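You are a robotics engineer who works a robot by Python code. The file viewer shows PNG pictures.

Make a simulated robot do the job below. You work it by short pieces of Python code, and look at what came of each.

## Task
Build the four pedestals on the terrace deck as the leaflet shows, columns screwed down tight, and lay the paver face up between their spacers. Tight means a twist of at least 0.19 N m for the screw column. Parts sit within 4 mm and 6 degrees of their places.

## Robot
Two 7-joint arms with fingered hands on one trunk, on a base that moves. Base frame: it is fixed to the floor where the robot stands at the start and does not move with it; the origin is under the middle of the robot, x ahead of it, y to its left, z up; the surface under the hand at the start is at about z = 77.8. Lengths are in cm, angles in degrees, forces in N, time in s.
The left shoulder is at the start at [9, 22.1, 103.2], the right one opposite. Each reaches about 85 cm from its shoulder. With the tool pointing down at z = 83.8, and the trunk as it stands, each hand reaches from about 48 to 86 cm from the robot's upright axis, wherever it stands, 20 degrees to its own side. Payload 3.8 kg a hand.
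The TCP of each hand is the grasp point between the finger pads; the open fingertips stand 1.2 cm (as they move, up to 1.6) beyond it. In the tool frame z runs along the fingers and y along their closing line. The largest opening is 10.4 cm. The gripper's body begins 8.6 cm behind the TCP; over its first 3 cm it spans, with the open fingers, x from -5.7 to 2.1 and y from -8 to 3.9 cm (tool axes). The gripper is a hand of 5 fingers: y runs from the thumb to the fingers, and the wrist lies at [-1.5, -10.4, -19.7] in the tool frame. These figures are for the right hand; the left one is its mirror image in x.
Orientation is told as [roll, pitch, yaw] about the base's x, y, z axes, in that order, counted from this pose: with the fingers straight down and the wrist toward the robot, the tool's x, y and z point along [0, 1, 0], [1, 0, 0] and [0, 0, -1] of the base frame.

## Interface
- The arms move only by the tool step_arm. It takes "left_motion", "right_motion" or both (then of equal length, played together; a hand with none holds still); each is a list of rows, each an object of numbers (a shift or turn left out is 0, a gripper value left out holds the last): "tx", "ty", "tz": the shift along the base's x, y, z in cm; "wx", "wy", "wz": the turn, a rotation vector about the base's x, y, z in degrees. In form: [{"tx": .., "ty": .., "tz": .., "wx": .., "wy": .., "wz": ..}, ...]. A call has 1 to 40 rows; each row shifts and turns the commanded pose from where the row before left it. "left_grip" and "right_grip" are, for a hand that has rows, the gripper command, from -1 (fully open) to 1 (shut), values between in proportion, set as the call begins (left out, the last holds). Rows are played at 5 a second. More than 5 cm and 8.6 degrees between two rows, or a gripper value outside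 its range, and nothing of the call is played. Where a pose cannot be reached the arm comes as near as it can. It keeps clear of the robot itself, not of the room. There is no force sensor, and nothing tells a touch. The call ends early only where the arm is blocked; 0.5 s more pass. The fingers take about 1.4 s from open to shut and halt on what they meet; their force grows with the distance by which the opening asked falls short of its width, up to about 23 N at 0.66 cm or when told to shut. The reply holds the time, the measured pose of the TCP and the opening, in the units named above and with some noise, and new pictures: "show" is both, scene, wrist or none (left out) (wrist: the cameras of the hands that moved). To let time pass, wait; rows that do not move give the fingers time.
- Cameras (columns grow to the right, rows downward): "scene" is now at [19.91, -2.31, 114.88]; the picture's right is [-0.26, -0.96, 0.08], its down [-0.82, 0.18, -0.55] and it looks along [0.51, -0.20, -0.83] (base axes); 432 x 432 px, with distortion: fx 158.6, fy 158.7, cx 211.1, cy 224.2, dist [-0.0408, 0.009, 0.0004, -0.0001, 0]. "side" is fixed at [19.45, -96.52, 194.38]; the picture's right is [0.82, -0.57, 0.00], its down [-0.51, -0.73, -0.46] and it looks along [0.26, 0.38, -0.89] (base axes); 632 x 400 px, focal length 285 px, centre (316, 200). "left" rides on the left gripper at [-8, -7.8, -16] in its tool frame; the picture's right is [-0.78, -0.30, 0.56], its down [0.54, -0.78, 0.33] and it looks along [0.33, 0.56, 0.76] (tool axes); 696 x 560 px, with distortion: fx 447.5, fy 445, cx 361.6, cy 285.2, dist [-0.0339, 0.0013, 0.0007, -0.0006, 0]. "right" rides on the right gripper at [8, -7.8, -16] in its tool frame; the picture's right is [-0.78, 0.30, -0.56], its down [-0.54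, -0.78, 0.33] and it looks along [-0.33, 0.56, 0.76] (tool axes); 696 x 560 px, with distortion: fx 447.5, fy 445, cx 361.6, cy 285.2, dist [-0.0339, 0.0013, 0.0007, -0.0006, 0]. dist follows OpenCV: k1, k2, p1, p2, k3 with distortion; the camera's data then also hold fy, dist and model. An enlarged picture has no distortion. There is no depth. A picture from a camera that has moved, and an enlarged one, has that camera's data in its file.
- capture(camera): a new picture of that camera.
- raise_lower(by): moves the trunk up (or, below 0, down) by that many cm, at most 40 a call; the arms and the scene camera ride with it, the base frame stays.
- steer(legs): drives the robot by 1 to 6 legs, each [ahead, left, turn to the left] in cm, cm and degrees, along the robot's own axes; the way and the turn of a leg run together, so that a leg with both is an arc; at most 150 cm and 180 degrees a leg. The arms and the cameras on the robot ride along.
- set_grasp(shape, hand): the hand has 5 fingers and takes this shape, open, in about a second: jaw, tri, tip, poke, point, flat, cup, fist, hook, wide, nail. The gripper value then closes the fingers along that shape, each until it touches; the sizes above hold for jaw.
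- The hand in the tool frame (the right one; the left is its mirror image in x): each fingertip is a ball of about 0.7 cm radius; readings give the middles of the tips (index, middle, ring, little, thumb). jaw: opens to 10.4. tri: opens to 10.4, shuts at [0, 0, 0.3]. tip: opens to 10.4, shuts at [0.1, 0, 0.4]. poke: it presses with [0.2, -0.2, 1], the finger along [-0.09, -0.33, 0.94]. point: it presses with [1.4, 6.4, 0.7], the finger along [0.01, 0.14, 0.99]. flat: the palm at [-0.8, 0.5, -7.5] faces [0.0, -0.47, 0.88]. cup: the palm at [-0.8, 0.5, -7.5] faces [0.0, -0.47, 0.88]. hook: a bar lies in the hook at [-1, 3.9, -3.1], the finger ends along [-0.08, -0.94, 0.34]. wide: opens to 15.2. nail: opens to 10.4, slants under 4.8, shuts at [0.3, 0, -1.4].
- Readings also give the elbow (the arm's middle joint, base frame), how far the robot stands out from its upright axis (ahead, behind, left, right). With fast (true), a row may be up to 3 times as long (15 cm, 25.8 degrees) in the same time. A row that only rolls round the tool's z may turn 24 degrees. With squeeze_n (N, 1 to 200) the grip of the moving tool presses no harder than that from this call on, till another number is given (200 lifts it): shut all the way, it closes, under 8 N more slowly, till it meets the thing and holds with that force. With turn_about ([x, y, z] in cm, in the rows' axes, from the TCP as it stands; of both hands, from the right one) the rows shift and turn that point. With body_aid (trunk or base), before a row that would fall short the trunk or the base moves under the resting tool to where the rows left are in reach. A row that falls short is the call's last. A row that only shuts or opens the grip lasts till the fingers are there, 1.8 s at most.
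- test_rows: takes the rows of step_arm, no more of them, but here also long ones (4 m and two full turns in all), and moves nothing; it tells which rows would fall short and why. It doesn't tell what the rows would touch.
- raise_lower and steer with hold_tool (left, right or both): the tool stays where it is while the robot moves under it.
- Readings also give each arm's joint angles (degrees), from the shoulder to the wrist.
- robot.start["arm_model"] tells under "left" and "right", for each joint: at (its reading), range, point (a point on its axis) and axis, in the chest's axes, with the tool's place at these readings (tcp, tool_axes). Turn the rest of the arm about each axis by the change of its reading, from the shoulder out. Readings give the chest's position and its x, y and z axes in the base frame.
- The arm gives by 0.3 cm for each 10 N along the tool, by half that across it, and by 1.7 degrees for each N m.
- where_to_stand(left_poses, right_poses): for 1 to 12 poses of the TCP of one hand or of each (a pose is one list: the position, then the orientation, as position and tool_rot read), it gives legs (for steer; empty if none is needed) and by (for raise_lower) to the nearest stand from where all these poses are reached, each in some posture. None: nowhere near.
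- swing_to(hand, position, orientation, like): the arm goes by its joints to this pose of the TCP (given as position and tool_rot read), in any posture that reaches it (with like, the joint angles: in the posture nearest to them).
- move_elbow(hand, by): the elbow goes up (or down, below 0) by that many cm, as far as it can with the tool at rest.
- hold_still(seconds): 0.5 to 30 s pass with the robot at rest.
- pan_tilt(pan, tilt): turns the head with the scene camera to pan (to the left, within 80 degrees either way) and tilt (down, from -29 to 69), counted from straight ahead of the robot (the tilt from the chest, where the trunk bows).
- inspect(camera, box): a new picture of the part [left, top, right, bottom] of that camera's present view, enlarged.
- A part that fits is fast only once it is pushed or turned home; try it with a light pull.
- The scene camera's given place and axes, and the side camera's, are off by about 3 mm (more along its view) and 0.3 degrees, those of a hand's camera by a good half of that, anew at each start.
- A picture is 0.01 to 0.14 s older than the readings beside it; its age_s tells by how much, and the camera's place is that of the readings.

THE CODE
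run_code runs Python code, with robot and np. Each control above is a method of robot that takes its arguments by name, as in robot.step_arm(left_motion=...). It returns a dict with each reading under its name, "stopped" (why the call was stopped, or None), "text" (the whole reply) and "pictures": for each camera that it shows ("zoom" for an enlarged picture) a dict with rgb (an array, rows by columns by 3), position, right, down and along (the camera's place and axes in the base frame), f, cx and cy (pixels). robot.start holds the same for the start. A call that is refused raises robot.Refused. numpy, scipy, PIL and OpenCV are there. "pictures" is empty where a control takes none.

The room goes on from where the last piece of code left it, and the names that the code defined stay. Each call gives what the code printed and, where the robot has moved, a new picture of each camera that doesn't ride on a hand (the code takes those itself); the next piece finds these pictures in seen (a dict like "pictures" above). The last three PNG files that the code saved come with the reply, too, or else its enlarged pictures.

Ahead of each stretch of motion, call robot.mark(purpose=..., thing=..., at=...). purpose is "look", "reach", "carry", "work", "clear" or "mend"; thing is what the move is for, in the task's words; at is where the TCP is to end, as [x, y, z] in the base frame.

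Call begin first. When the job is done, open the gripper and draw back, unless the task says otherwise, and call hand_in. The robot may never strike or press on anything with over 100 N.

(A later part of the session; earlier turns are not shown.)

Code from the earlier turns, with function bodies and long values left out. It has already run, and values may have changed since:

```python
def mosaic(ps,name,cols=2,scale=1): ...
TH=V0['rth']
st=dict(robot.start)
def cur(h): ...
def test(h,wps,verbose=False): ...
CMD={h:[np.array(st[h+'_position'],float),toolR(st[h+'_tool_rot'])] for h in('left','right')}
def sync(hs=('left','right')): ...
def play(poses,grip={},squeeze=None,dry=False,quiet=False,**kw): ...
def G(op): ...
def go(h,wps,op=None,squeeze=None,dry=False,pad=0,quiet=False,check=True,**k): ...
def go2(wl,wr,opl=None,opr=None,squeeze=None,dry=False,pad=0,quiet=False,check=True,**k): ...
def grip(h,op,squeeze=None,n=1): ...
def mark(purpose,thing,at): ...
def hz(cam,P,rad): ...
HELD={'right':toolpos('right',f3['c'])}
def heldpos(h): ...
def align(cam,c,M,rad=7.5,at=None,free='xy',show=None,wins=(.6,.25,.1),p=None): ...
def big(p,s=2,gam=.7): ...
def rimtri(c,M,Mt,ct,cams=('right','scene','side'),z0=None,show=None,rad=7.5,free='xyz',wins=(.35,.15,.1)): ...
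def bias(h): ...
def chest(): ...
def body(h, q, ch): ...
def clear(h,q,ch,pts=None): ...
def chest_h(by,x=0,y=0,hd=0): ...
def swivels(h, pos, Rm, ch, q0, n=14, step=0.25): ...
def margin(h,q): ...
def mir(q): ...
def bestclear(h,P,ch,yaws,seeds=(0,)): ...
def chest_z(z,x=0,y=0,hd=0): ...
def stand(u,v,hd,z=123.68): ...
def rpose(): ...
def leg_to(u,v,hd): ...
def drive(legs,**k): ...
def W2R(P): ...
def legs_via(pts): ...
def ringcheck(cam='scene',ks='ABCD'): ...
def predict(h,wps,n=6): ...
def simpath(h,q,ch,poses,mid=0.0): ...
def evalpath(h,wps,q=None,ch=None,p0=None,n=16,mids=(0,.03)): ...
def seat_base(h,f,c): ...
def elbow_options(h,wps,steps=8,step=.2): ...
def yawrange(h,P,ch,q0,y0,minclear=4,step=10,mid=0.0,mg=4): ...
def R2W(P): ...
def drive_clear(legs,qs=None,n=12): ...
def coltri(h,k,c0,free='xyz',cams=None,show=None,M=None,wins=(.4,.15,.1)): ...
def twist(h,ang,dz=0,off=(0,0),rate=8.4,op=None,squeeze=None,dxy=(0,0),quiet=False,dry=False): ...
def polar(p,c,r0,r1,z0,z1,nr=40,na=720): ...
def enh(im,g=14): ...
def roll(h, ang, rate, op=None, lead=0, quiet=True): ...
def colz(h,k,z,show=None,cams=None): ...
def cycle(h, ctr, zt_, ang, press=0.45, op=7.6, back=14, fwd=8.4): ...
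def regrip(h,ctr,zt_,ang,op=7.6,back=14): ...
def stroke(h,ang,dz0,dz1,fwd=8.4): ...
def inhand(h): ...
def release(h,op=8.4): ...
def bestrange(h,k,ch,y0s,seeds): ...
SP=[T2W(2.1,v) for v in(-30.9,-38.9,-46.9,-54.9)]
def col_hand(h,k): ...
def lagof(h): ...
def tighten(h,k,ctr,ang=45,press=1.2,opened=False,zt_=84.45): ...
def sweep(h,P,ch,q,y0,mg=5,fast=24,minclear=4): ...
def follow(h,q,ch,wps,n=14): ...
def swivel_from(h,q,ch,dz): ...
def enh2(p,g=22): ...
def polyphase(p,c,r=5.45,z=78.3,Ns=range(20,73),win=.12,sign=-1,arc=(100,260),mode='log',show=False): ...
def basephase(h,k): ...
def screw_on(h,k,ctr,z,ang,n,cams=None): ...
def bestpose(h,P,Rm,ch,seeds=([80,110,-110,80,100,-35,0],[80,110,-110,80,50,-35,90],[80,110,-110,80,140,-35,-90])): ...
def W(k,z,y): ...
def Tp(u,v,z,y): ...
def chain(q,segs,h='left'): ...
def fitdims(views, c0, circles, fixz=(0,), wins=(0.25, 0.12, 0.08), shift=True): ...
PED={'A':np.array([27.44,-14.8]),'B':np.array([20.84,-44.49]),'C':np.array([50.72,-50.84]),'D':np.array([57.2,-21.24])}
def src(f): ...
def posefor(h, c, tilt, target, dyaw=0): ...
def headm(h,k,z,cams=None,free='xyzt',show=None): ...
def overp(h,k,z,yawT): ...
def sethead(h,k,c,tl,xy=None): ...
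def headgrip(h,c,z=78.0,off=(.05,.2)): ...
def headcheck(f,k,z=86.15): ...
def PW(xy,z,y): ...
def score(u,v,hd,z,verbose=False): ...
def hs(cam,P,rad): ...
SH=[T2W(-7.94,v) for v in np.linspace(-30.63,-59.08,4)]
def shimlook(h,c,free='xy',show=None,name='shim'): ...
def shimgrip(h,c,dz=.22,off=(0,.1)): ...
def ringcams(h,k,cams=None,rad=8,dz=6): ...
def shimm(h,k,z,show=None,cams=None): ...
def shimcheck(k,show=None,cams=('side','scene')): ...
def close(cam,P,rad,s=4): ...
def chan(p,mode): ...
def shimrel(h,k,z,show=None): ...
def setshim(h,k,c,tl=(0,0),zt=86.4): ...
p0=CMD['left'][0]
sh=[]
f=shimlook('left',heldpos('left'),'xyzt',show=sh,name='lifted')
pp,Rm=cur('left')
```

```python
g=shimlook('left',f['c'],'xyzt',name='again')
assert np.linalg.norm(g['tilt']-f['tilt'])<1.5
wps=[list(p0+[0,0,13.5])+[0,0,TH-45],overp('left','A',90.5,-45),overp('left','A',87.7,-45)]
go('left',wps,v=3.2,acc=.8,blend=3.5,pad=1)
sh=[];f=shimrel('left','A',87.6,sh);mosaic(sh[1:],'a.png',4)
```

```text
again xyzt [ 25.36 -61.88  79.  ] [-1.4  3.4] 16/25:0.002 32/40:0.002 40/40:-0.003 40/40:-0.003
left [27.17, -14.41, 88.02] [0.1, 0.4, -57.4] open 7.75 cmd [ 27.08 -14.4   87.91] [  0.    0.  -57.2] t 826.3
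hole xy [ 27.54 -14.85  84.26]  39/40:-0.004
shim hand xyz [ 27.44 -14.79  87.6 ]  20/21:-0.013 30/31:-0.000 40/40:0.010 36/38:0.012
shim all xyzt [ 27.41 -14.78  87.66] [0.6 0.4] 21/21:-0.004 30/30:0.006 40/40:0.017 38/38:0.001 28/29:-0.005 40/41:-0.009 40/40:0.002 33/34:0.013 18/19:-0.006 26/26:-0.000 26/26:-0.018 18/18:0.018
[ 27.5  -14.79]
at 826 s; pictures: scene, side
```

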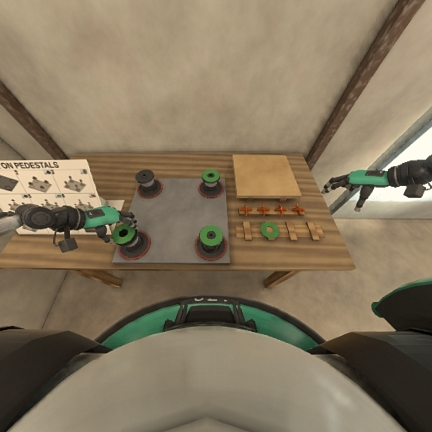

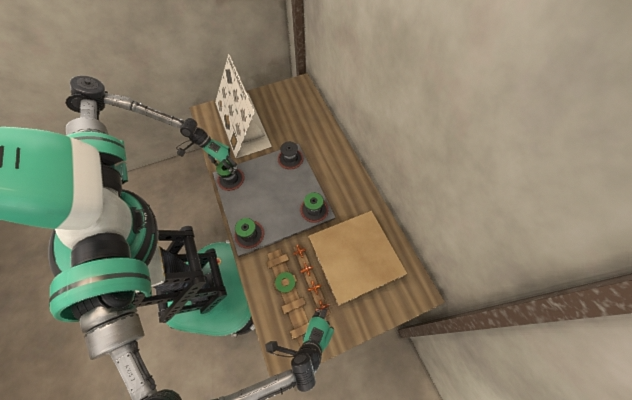

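View /workdir/runs/start0/a.png

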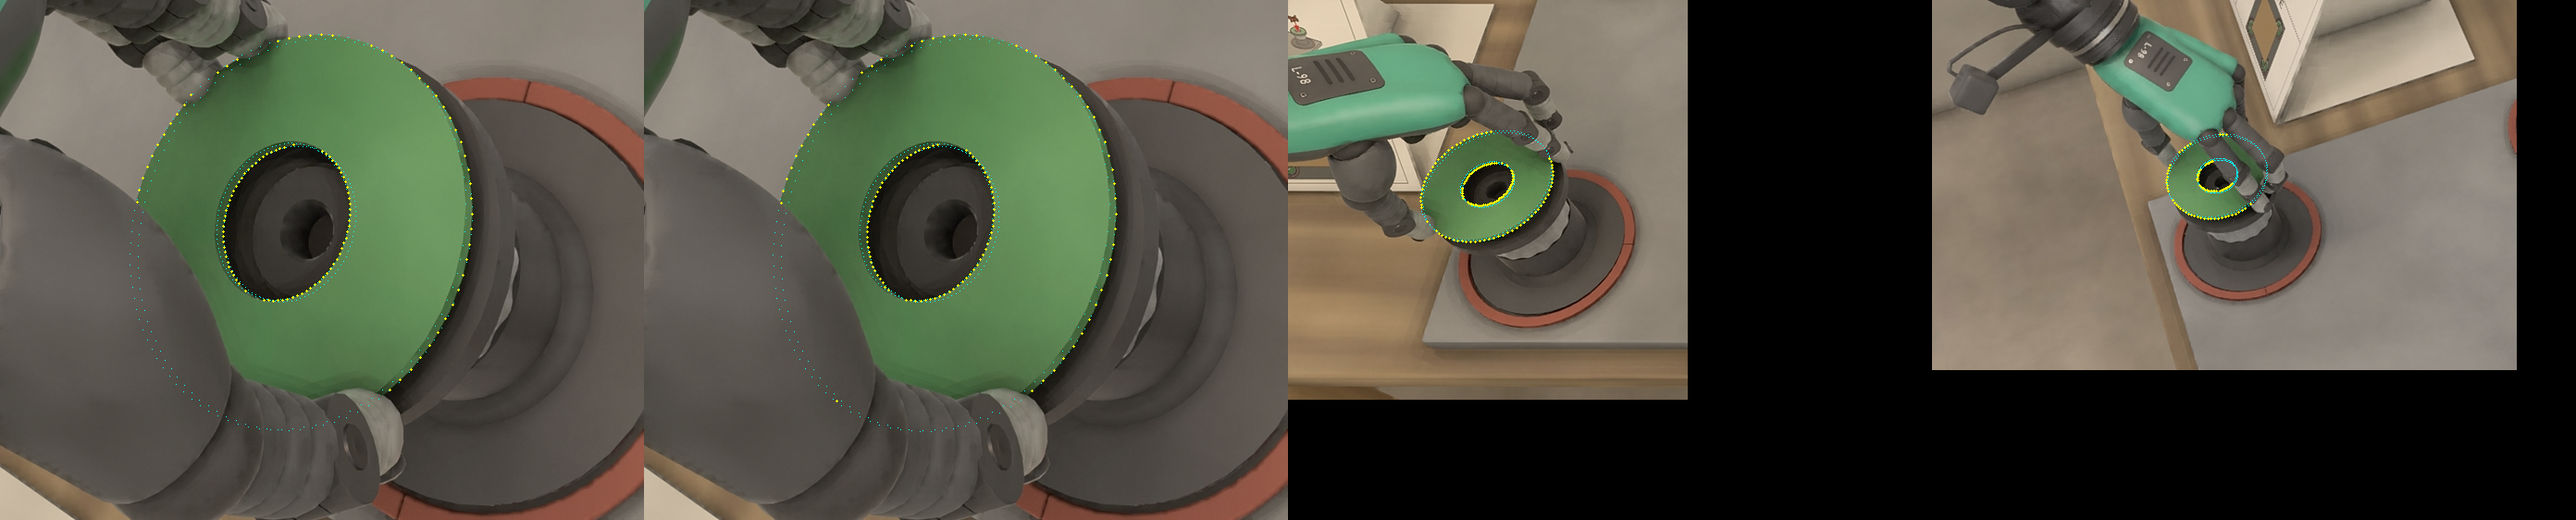

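```python
f=setshim('left','A',[27.42,-14.78,87.65],(.3,.4),zt=86.45)
```

```text
left [27.24, -14.47, 86.95] [0.3, -0.5, -57.4] open 7.7 cmd [ 27.16 -14.41  86.7 ] [  0.2  -0.5 -57.2] t 827.6
hole xy [ 27.56 -14.85  84.26]  40/40:-0.002
shim hand xyz [ 27.51 -14.86  86.73]  22/23:-0.002 30/30:-0.009 40/40:0.010 33/34:0.002
shim all xyzt [ 27.51 -14.86  86.73] [-1.2  0.6] 21/21:-0.005 31/31:0.003 40/40:0.014 32/34:0.014 32/32:-0.009 40/40:0.001 40/40:0.007 23/25:0.023 18/19:-0.003 28/29:-0.006 25/28:-0.015 17/17:0.024
[ 27.5  -14.79]
[[-0.78, 5.03, 0.5], [0.87, 4.76, 0.38], [2.52, -0.39, -6.59], [3.73, -0.6, -7.09], [0.01, -3.99, 0.31]]
at 828 s; pictures: scene, side, a.png
```

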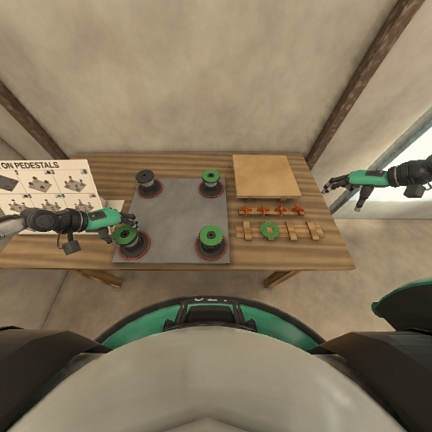

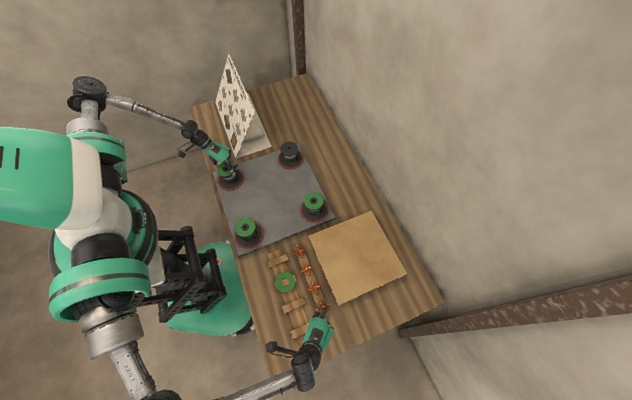

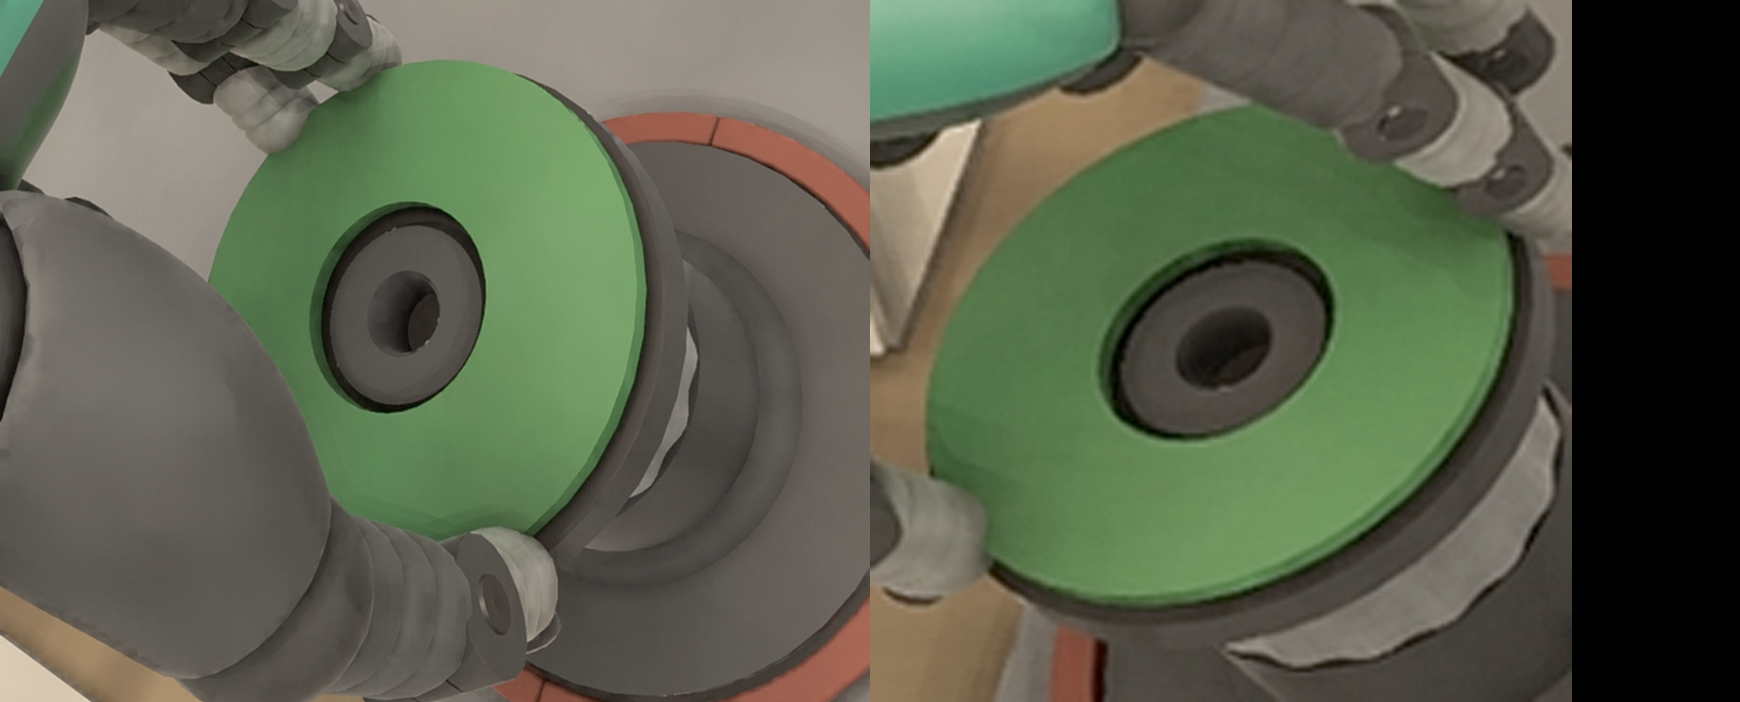

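```python
def letgo(h,d=(0,0),op=10.4):
    p0,Rm=CMD[h];d=np.r_[d,0.]
    play({h:[(p0+d+[0,0,.04],Rm)]+[(p0+d+[0,0,.12],Rm)]*3},{h:G(op)},check=False)
mark('clear','shim',PW(PED['A'],91,-45))
letgo('left',(0,.03))
mark('reach','shim',PW(SH[1],77.7,-45))
go('left',[list(CMD['left'][0]+[0,0,5])+[0,0,TH-45],Tp(-9,-24,92,-45),PW(SH[1]+[.1,-.2],87,-45),PW(SH[1]+[.1,-.2],81,-45)],v=4,blend=3.5,pad=1)
sh=[];f=shimlook('left',np.r_[SH[1],77.48],show=sh);g=shimlook('left',f['c'],'xyz');print(SH[1],st['left_fingertips'],st['left_joint angles'])
mosaic(sh+[close(c,np.r_[PED['A'],86.3],5) for c in ('scene','side')],'a.png',3)
print(test('left',[PW(SH[1]+[.2,-.3],77.6,-45)]))
```

```text
left [27.16, -14.63, 86.89] [0.0, -0.2, -57.5] open 10.08 cmd [ 27.16 -14.38  86.82] [  0.2  -0.5 -57.2] t 829.6
left [23.04, -70.76, 80.97] [0.0, 0.3, -57.5] open 10.08 cmd [ 22.9  -70.54  81.  ] [  0.    0.  -57.2] t 834.2
shim xy [ 22.95 -70.67  77.48]  32/39:-0.003 41/42:0.006 39/40:0.008 38/38:0.023
shim xyz [ 22.93 -70.66  77.52]  32/35:-0.008 39/40:0.002 40/40:0.007 36/39:0.021
[ 22.79679616 -70.3440051 ] [[-0.9, 5.81, 0.31], [0.88, 6.01, 0.41], [2.48, -0.72, -5.53], [3.63, -0.82, -6.17], [0.04, -5.98, 0.16]] [61.3, -10.8, -92.5, 61.7, 36.1, -48.8, 42.1]
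every row is in reach
at 834 s; pictures: scene, side
```

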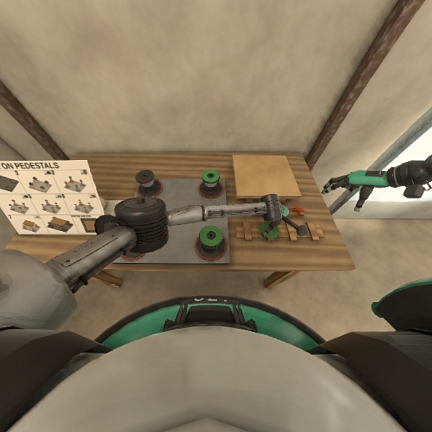

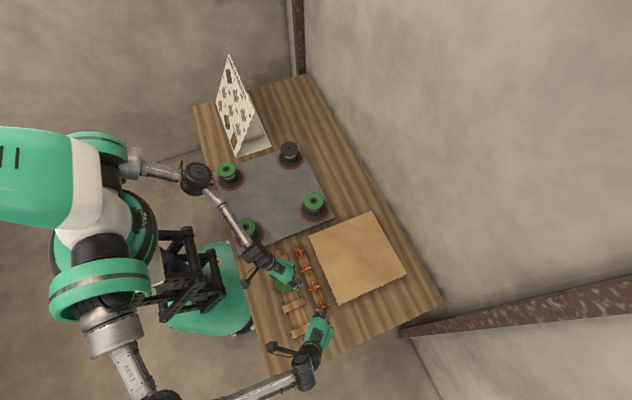

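View /workdir/runs/start0/a.png

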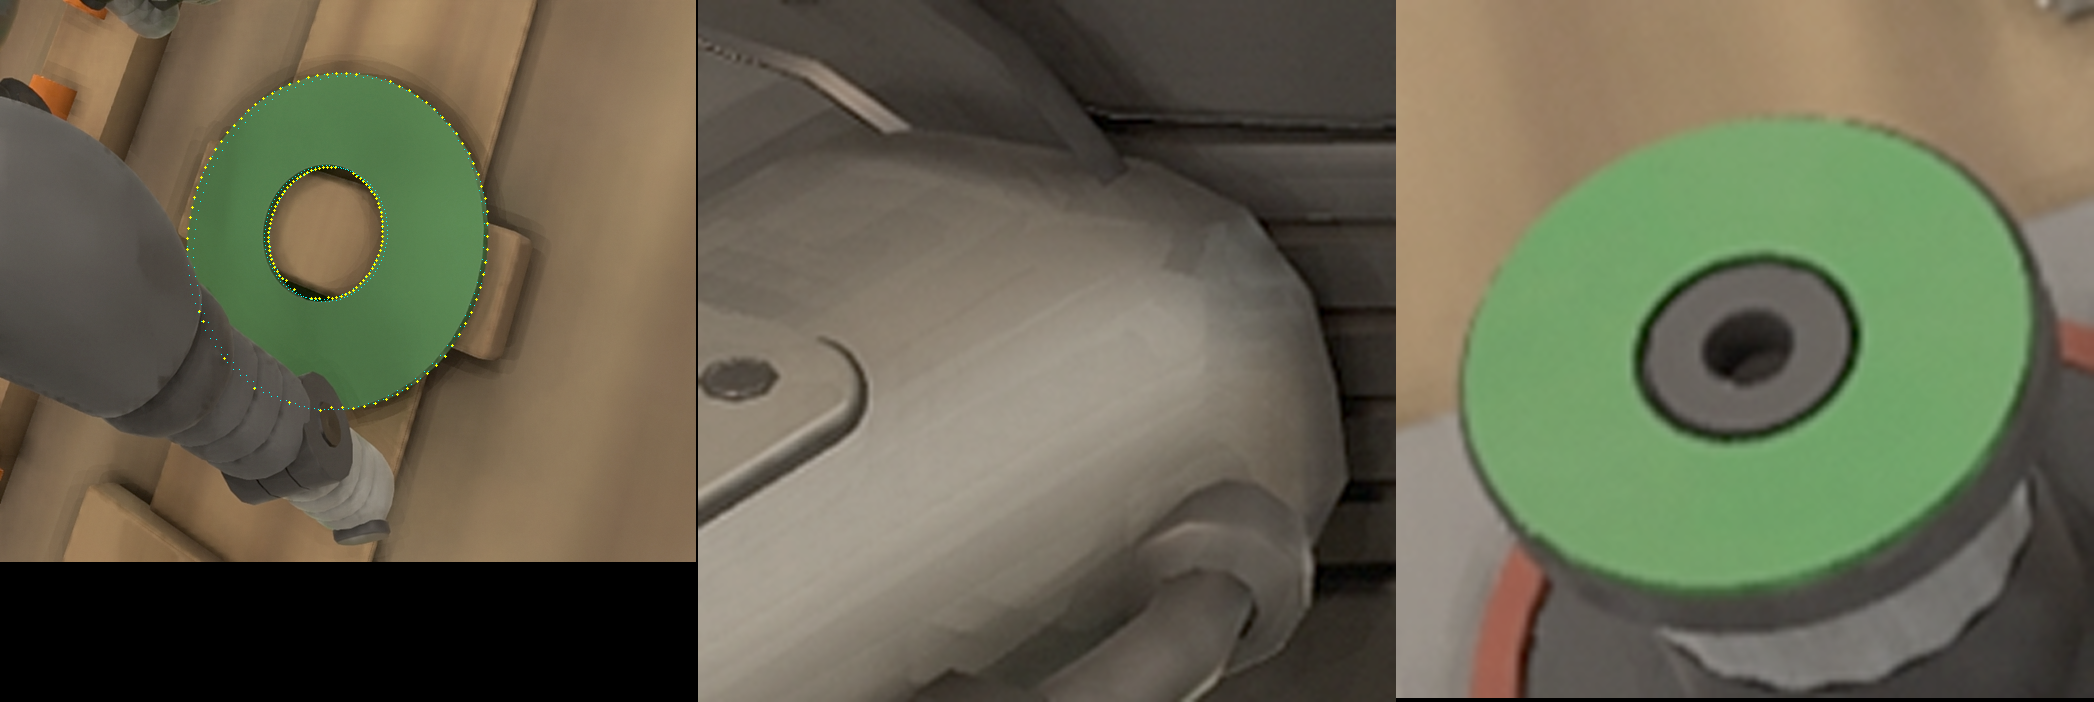

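```python
shimgrip('left',np.r_[f['c'][:2],77.49],dz=.26,off=(0,.1))
p0=CMD['left'][0]
for ya in (10,20,30,45):
    wps=[list(p0+[0,0,13])+[0,0,TH-45],overp('left','D',91,ya),overp('left','D',86.5,ya)]
    print(ya,evalpath('left',wps),test('left',wps))
```

```text
left [22.7, -70.59, 77.82] [0.0, 0.2, -57.5] open 10.08 cmd [ 22.75 -70.37  77.78] [  0.    0.  -57.2] t 835.6
before closing xyz [ 22.98 -70.49  77.53]  24/28:-0.007 33/35:0.001 39/40:0.008 36/38:0.011
[0.29 0.07 0.29]
left [22.72, -70.6, 77.84] [0.0, 0.2, -57.5] open 8.08 cmd [ 22.75 -70.37  77.78] [  0.    0.  -57.2] t 838.5
 tips [[-0.88, 4.86, 0.6], [0.89, 4.54, 0.37], [2.57, -0.62, -6.54], [3.62, -0.61, -6.96], [-0.09, -4.21, 0.35]]
gripped xyzt [ 22.99 -70.58  77.51] [ 0.1 -0.3] 26/31:-0.007 33/34:0.001 39/40:0.005 38/40:0.011
[0.24 0.13 0.33]
10 [((7.2, 'wrist'), 'at', [57.0, -21.0, 87.0], 'err', np.float64(0.0), 'end elbow', [19.0, -4.0, 114.0], (7.2, 'wrist'), 'marg', 12), ((7.2, 'wrist'), 'at', [57.0, -21.0, 87.0], 'err', np.float64(0.0), 'end elbow', [18.0, -4.0, 112.0], (7.2, 'wrist'), 'marg', 12)] every row is in reach
20 [((8.4, 'hand'), 'at', [57.0, -21.0, 88.0], 'err', np.float64(0.0), 'end elbow', [19.0, -5.0, 113.0], (8.5, 'hand'), 'marg', 12), ((8.4, 'hand'), 'at', [57.0, -21.0, 88.0], 'err', np.float64(0.0), 'end elbow', [18.0, -5.0, 112.0], (8.5, 'hand'), 'marg', 12)] every row is in reach
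30 [((9.5, 'hand'), 'at', [57.0, -22.0, 88.0], 'err', np.float64(0.0), 'end elbow', [19.0, -6.0, 113.0], (9.6, 'hand'), 'marg', 12), ((9.5, 'hand'), 'at', [57.0, -22.0, 88.0], 'err', np.float64(0.0), 'end elbow', [19.0, -6.0, 112.0], (9.6, 'hand'), 'marg', 12)] every row is in reach
45 [((10.4, 'hand'), 'at', [56.0, -23.0, 91.0], 'err', np.float64(0.0), 'end elbow', [20.0, -9.0, 113.0], (10.9, 'hand'), 'marg', 12), ((10.4, 'hand'), 'at', [56.0, -23.0, 91.0], 'err', np.float64(0.0), 'end elbow', [20.0, -9.0, 111.0], (10.9, 'hand'), 'marg', 12)] every row is in reach
at 839 s; pictures: scene, side
```

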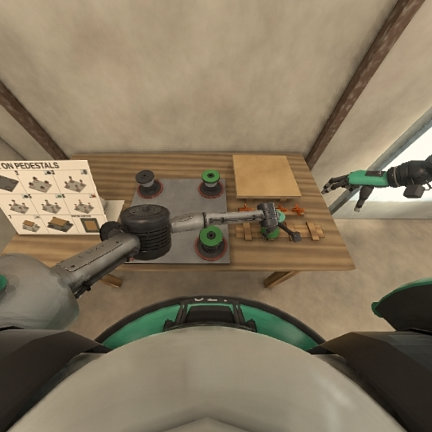

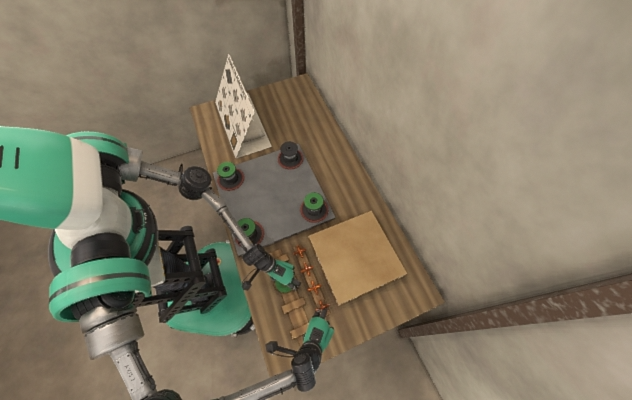

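View /workdir/runs/start0/a.png

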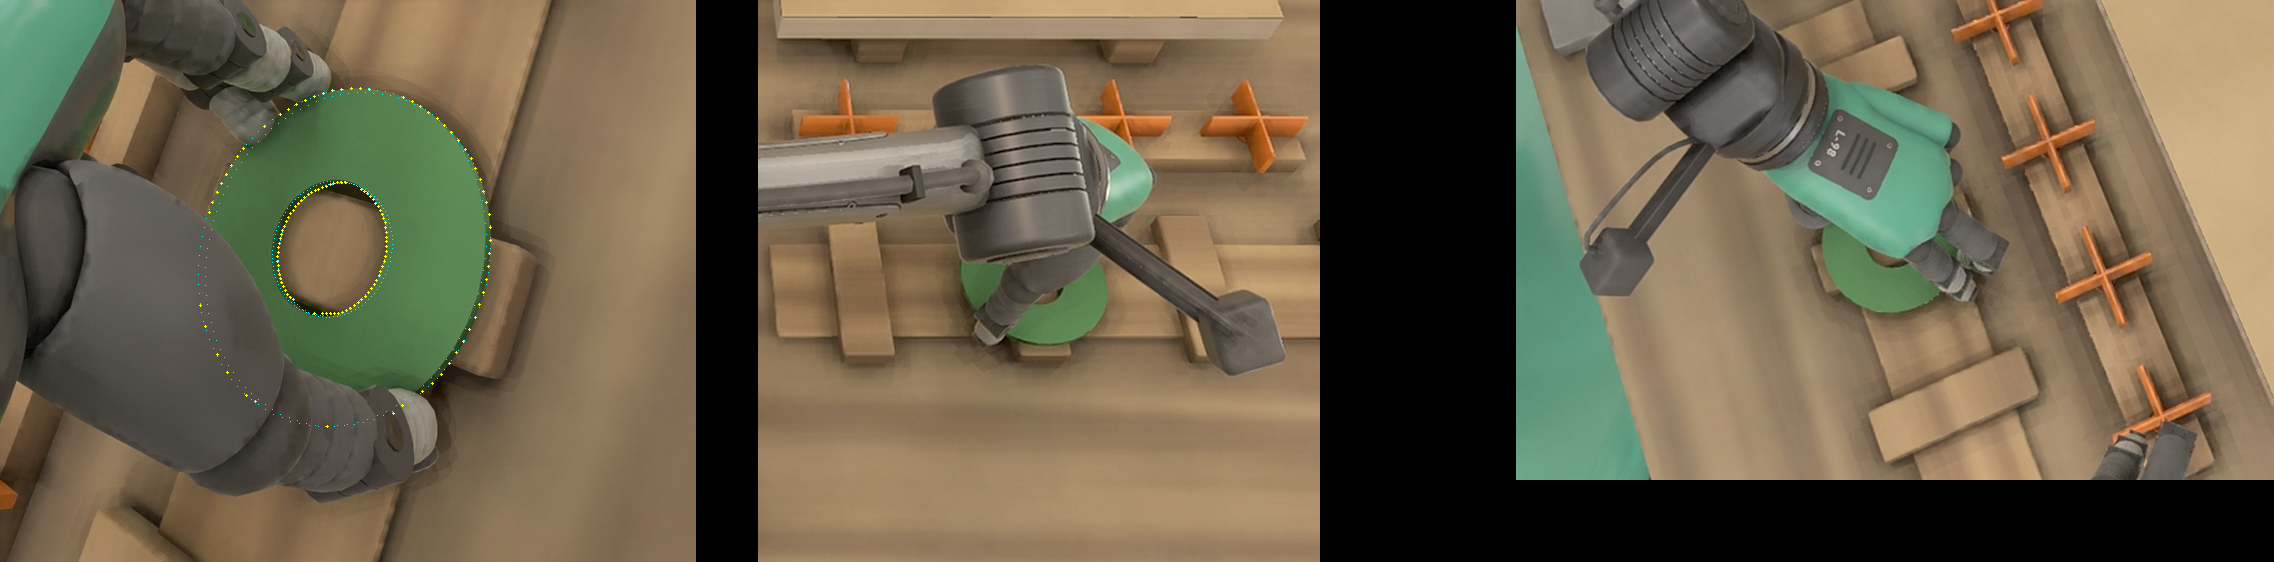

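```python
grip('left',0,squeeze=10,n=3)
mark('carry','shim',PW(PED['D'],86.8,20))
go('left',[list(p0+[0,0,1.5])],v=.6,acc=.3)
sh=[];f=shimlook('left',heldpos('left'),'xyzt',show=sh,name='lifted');pp,Rm=cur('left');HELD['left']=Rm.T@(f['c']-pp);print(HELD['left'].round(2),st['left_fingertips'])
mosaic(sh+[big(hz('scene',f['c'],6),1.3)],'a.png',2)
```

```text
left [22.71, -70.61, 77.86] [0.0, 0.2, -57.5] open 7.95 cmd [ 22.75 -70.37  77.78] [  0.    0.  -57.2] t 839.2
 tips [[-0.93, 4.79, 0.57], [0.89, 4.54, 0.37], [2.47, -0.54, -6.58], [3.75, -0.65, -7.13], [-0.15, -4.26, 0.33]]
left [22.74, -70.57, 79.46] [0.0, 0.2, -57.5] open 7.9 cmd [ 22.75 -70.37  79.28] [  0.    0.  -57.2] t 840.5
lifted xyzt [ 23.18 -70.83  79.07] [-0.4  0.8] 23/27:0.004 33/35:0.003 40/40:-0.006 40/40:-0.004
[0.23 0.45 0.39] [[-0.86, 4.74, 0.61], [0.89, 4.54, 0.37], [2.47, -0.54, -6.58], [3.75, -0.65, -7.13], [-0.15, -4.26, 0.33]]
at 841 s; pictures: scene, side, a.png
```

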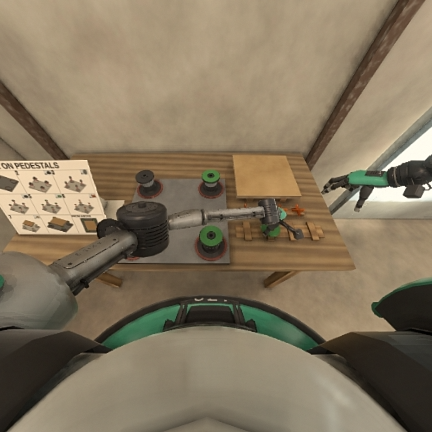

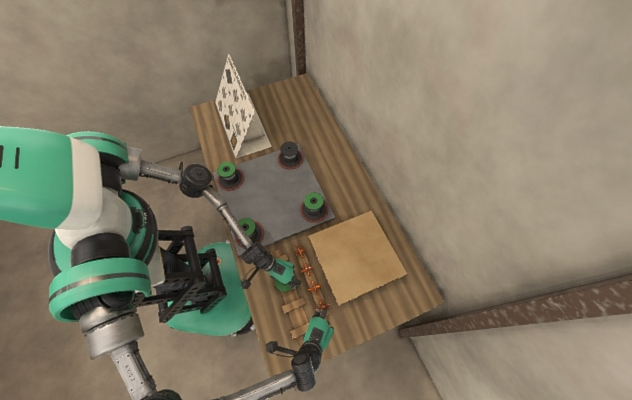

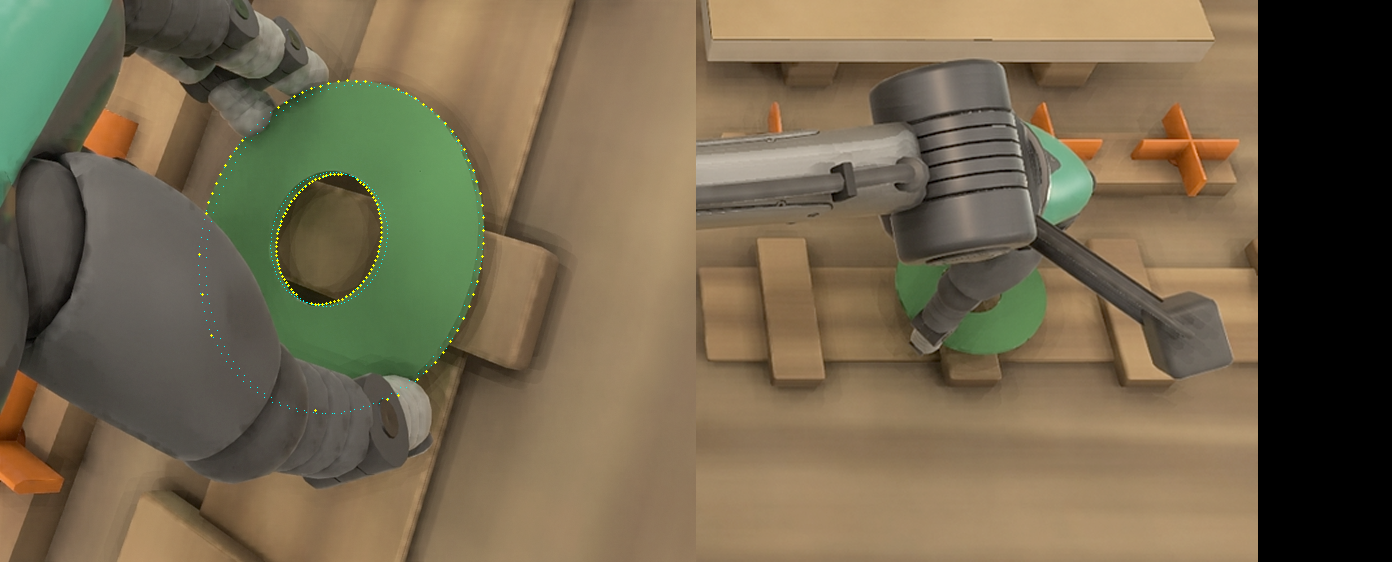

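```python
wps=[list(p0+[0,0,13.5])+[0,0,TH-45],overp('left','D',90.5,20),overp('left','D',87.6,20)]
go('left',wps,v=3.5,acc=.8,blend=4,pad=1)
print(clear('left',np.array(st['left_joint angles']),chest()))
sh=[];f=shimrel('left','D',87.5,sh);mosaic(sh[1:],'a.png',4)
```

```text
left [56.83, -21.74, 88.06] [0.2, 0.2, 7.3] open 7.9 cmd [ 56.65 -21.52  87.99] [0.  0.  7.8] t 846.0
(8.7, 'hand')
hole xy [ 57.12 -21.2   84.26]  40/40:-0.003
shim hand xyz [ 56.96 -21.63  87.66]  21/21:-0.003 30/32:-0.009 40/40:0.010 36/39:0.006
shim all xyzt [ 56.97 -21.61  87.62] [-0.1 -0.4] 21/21:0.002 31/33:-0.007 40/40:0.005 35/39:0.017 35/35:-0.007 35/35:-0.001 20/21:0.002 13/16:0.017 11/11:-0.031 33/33:0.010 40/40:-0.007 33/33:-0.002
[ 57.07 -21.23]
at 846 s; pictures: scene, side
```

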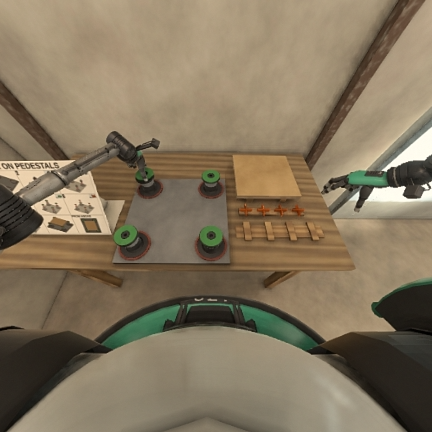

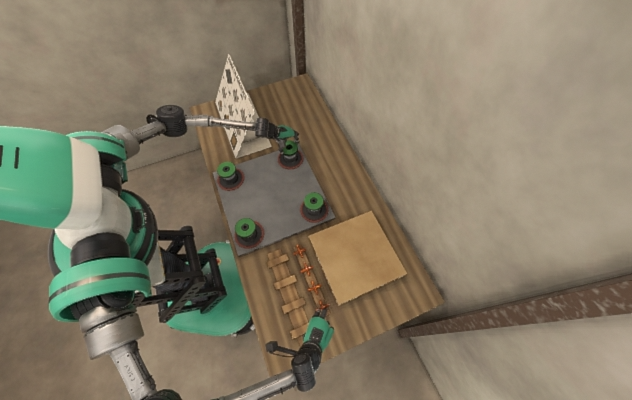

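View /workdir/runs/start0/a.png

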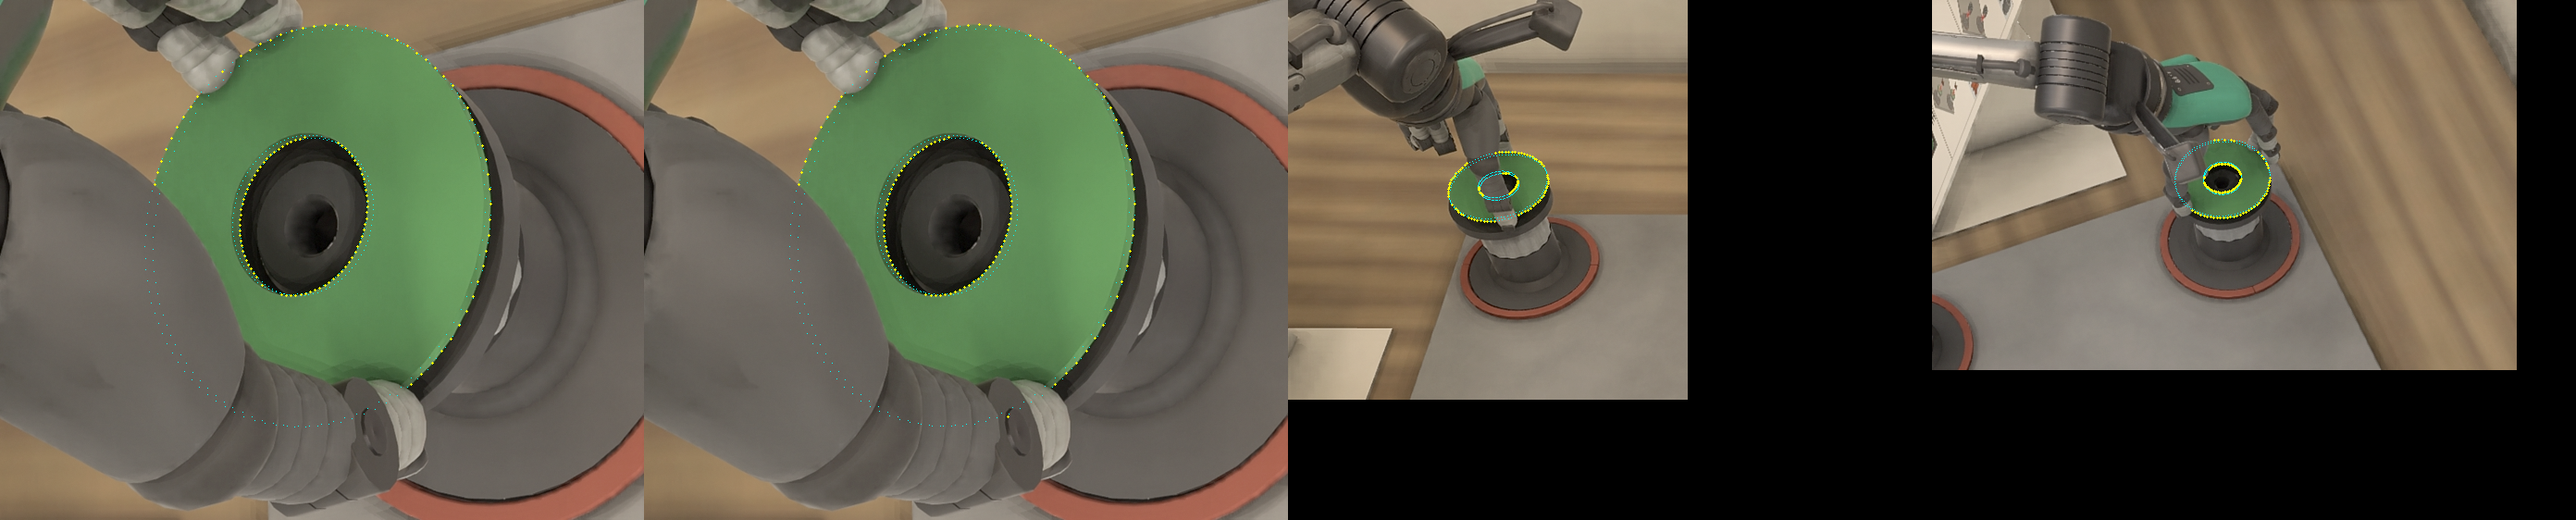

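```python
f=setshim('left','D',[56.97,-21.61,87.63],(0,-.3),zt=86.45)
mosaic([close('scene',np.r_[SP[0],78.3],4.5),close('scene',np.r_[SP[3],78.3],4.5),close('side',np.r_[SP[1],78.3],4.5),close('right',np.r_[SP[1],78.3],4.5),close('right',np.r_[SP[2],78.3],4.5),close('right',np.r_[SP[3],78.3],4.5)],'b.png',3)
```

```text
left [57.01, -21.41, 87.1] [-0.1, 0.4, 7.4] open 7.89 cmd [ 56.76 -21.14  86.81] [0.  0.3 7.8] t 847.3
hole xy [ 57.1  -21.22  84.26]  40/40:-0.004
shim hand xyz [ 57.06 -21.17  86.64]  19/21:-0.008 34/34:-0.004 40/40:0.013 32/34:0.009
shim all xyzt [ 57.05 -21.18  86.65] [0.1 0. ] 19/21:-0.010 34/34:-0.012 40/40:0.007 32/34:0.009 32/33:-0.004 37/37:0.001 20/20:0.006 9/15:0.034 8/9:-0.028 33/33:0.002 40/40:-0.003 25/26:0.013
[ 57.07 -21.23]
[[-0.96, 4.8, 0.64], [0.89, 4.54, 0.37], [2.47, -0.54, -6.58], [3.75, -0.65, -7.13], [-0.02, -4.16, 0.26]]
at 847 s; pictures: scene, side, a.png
```

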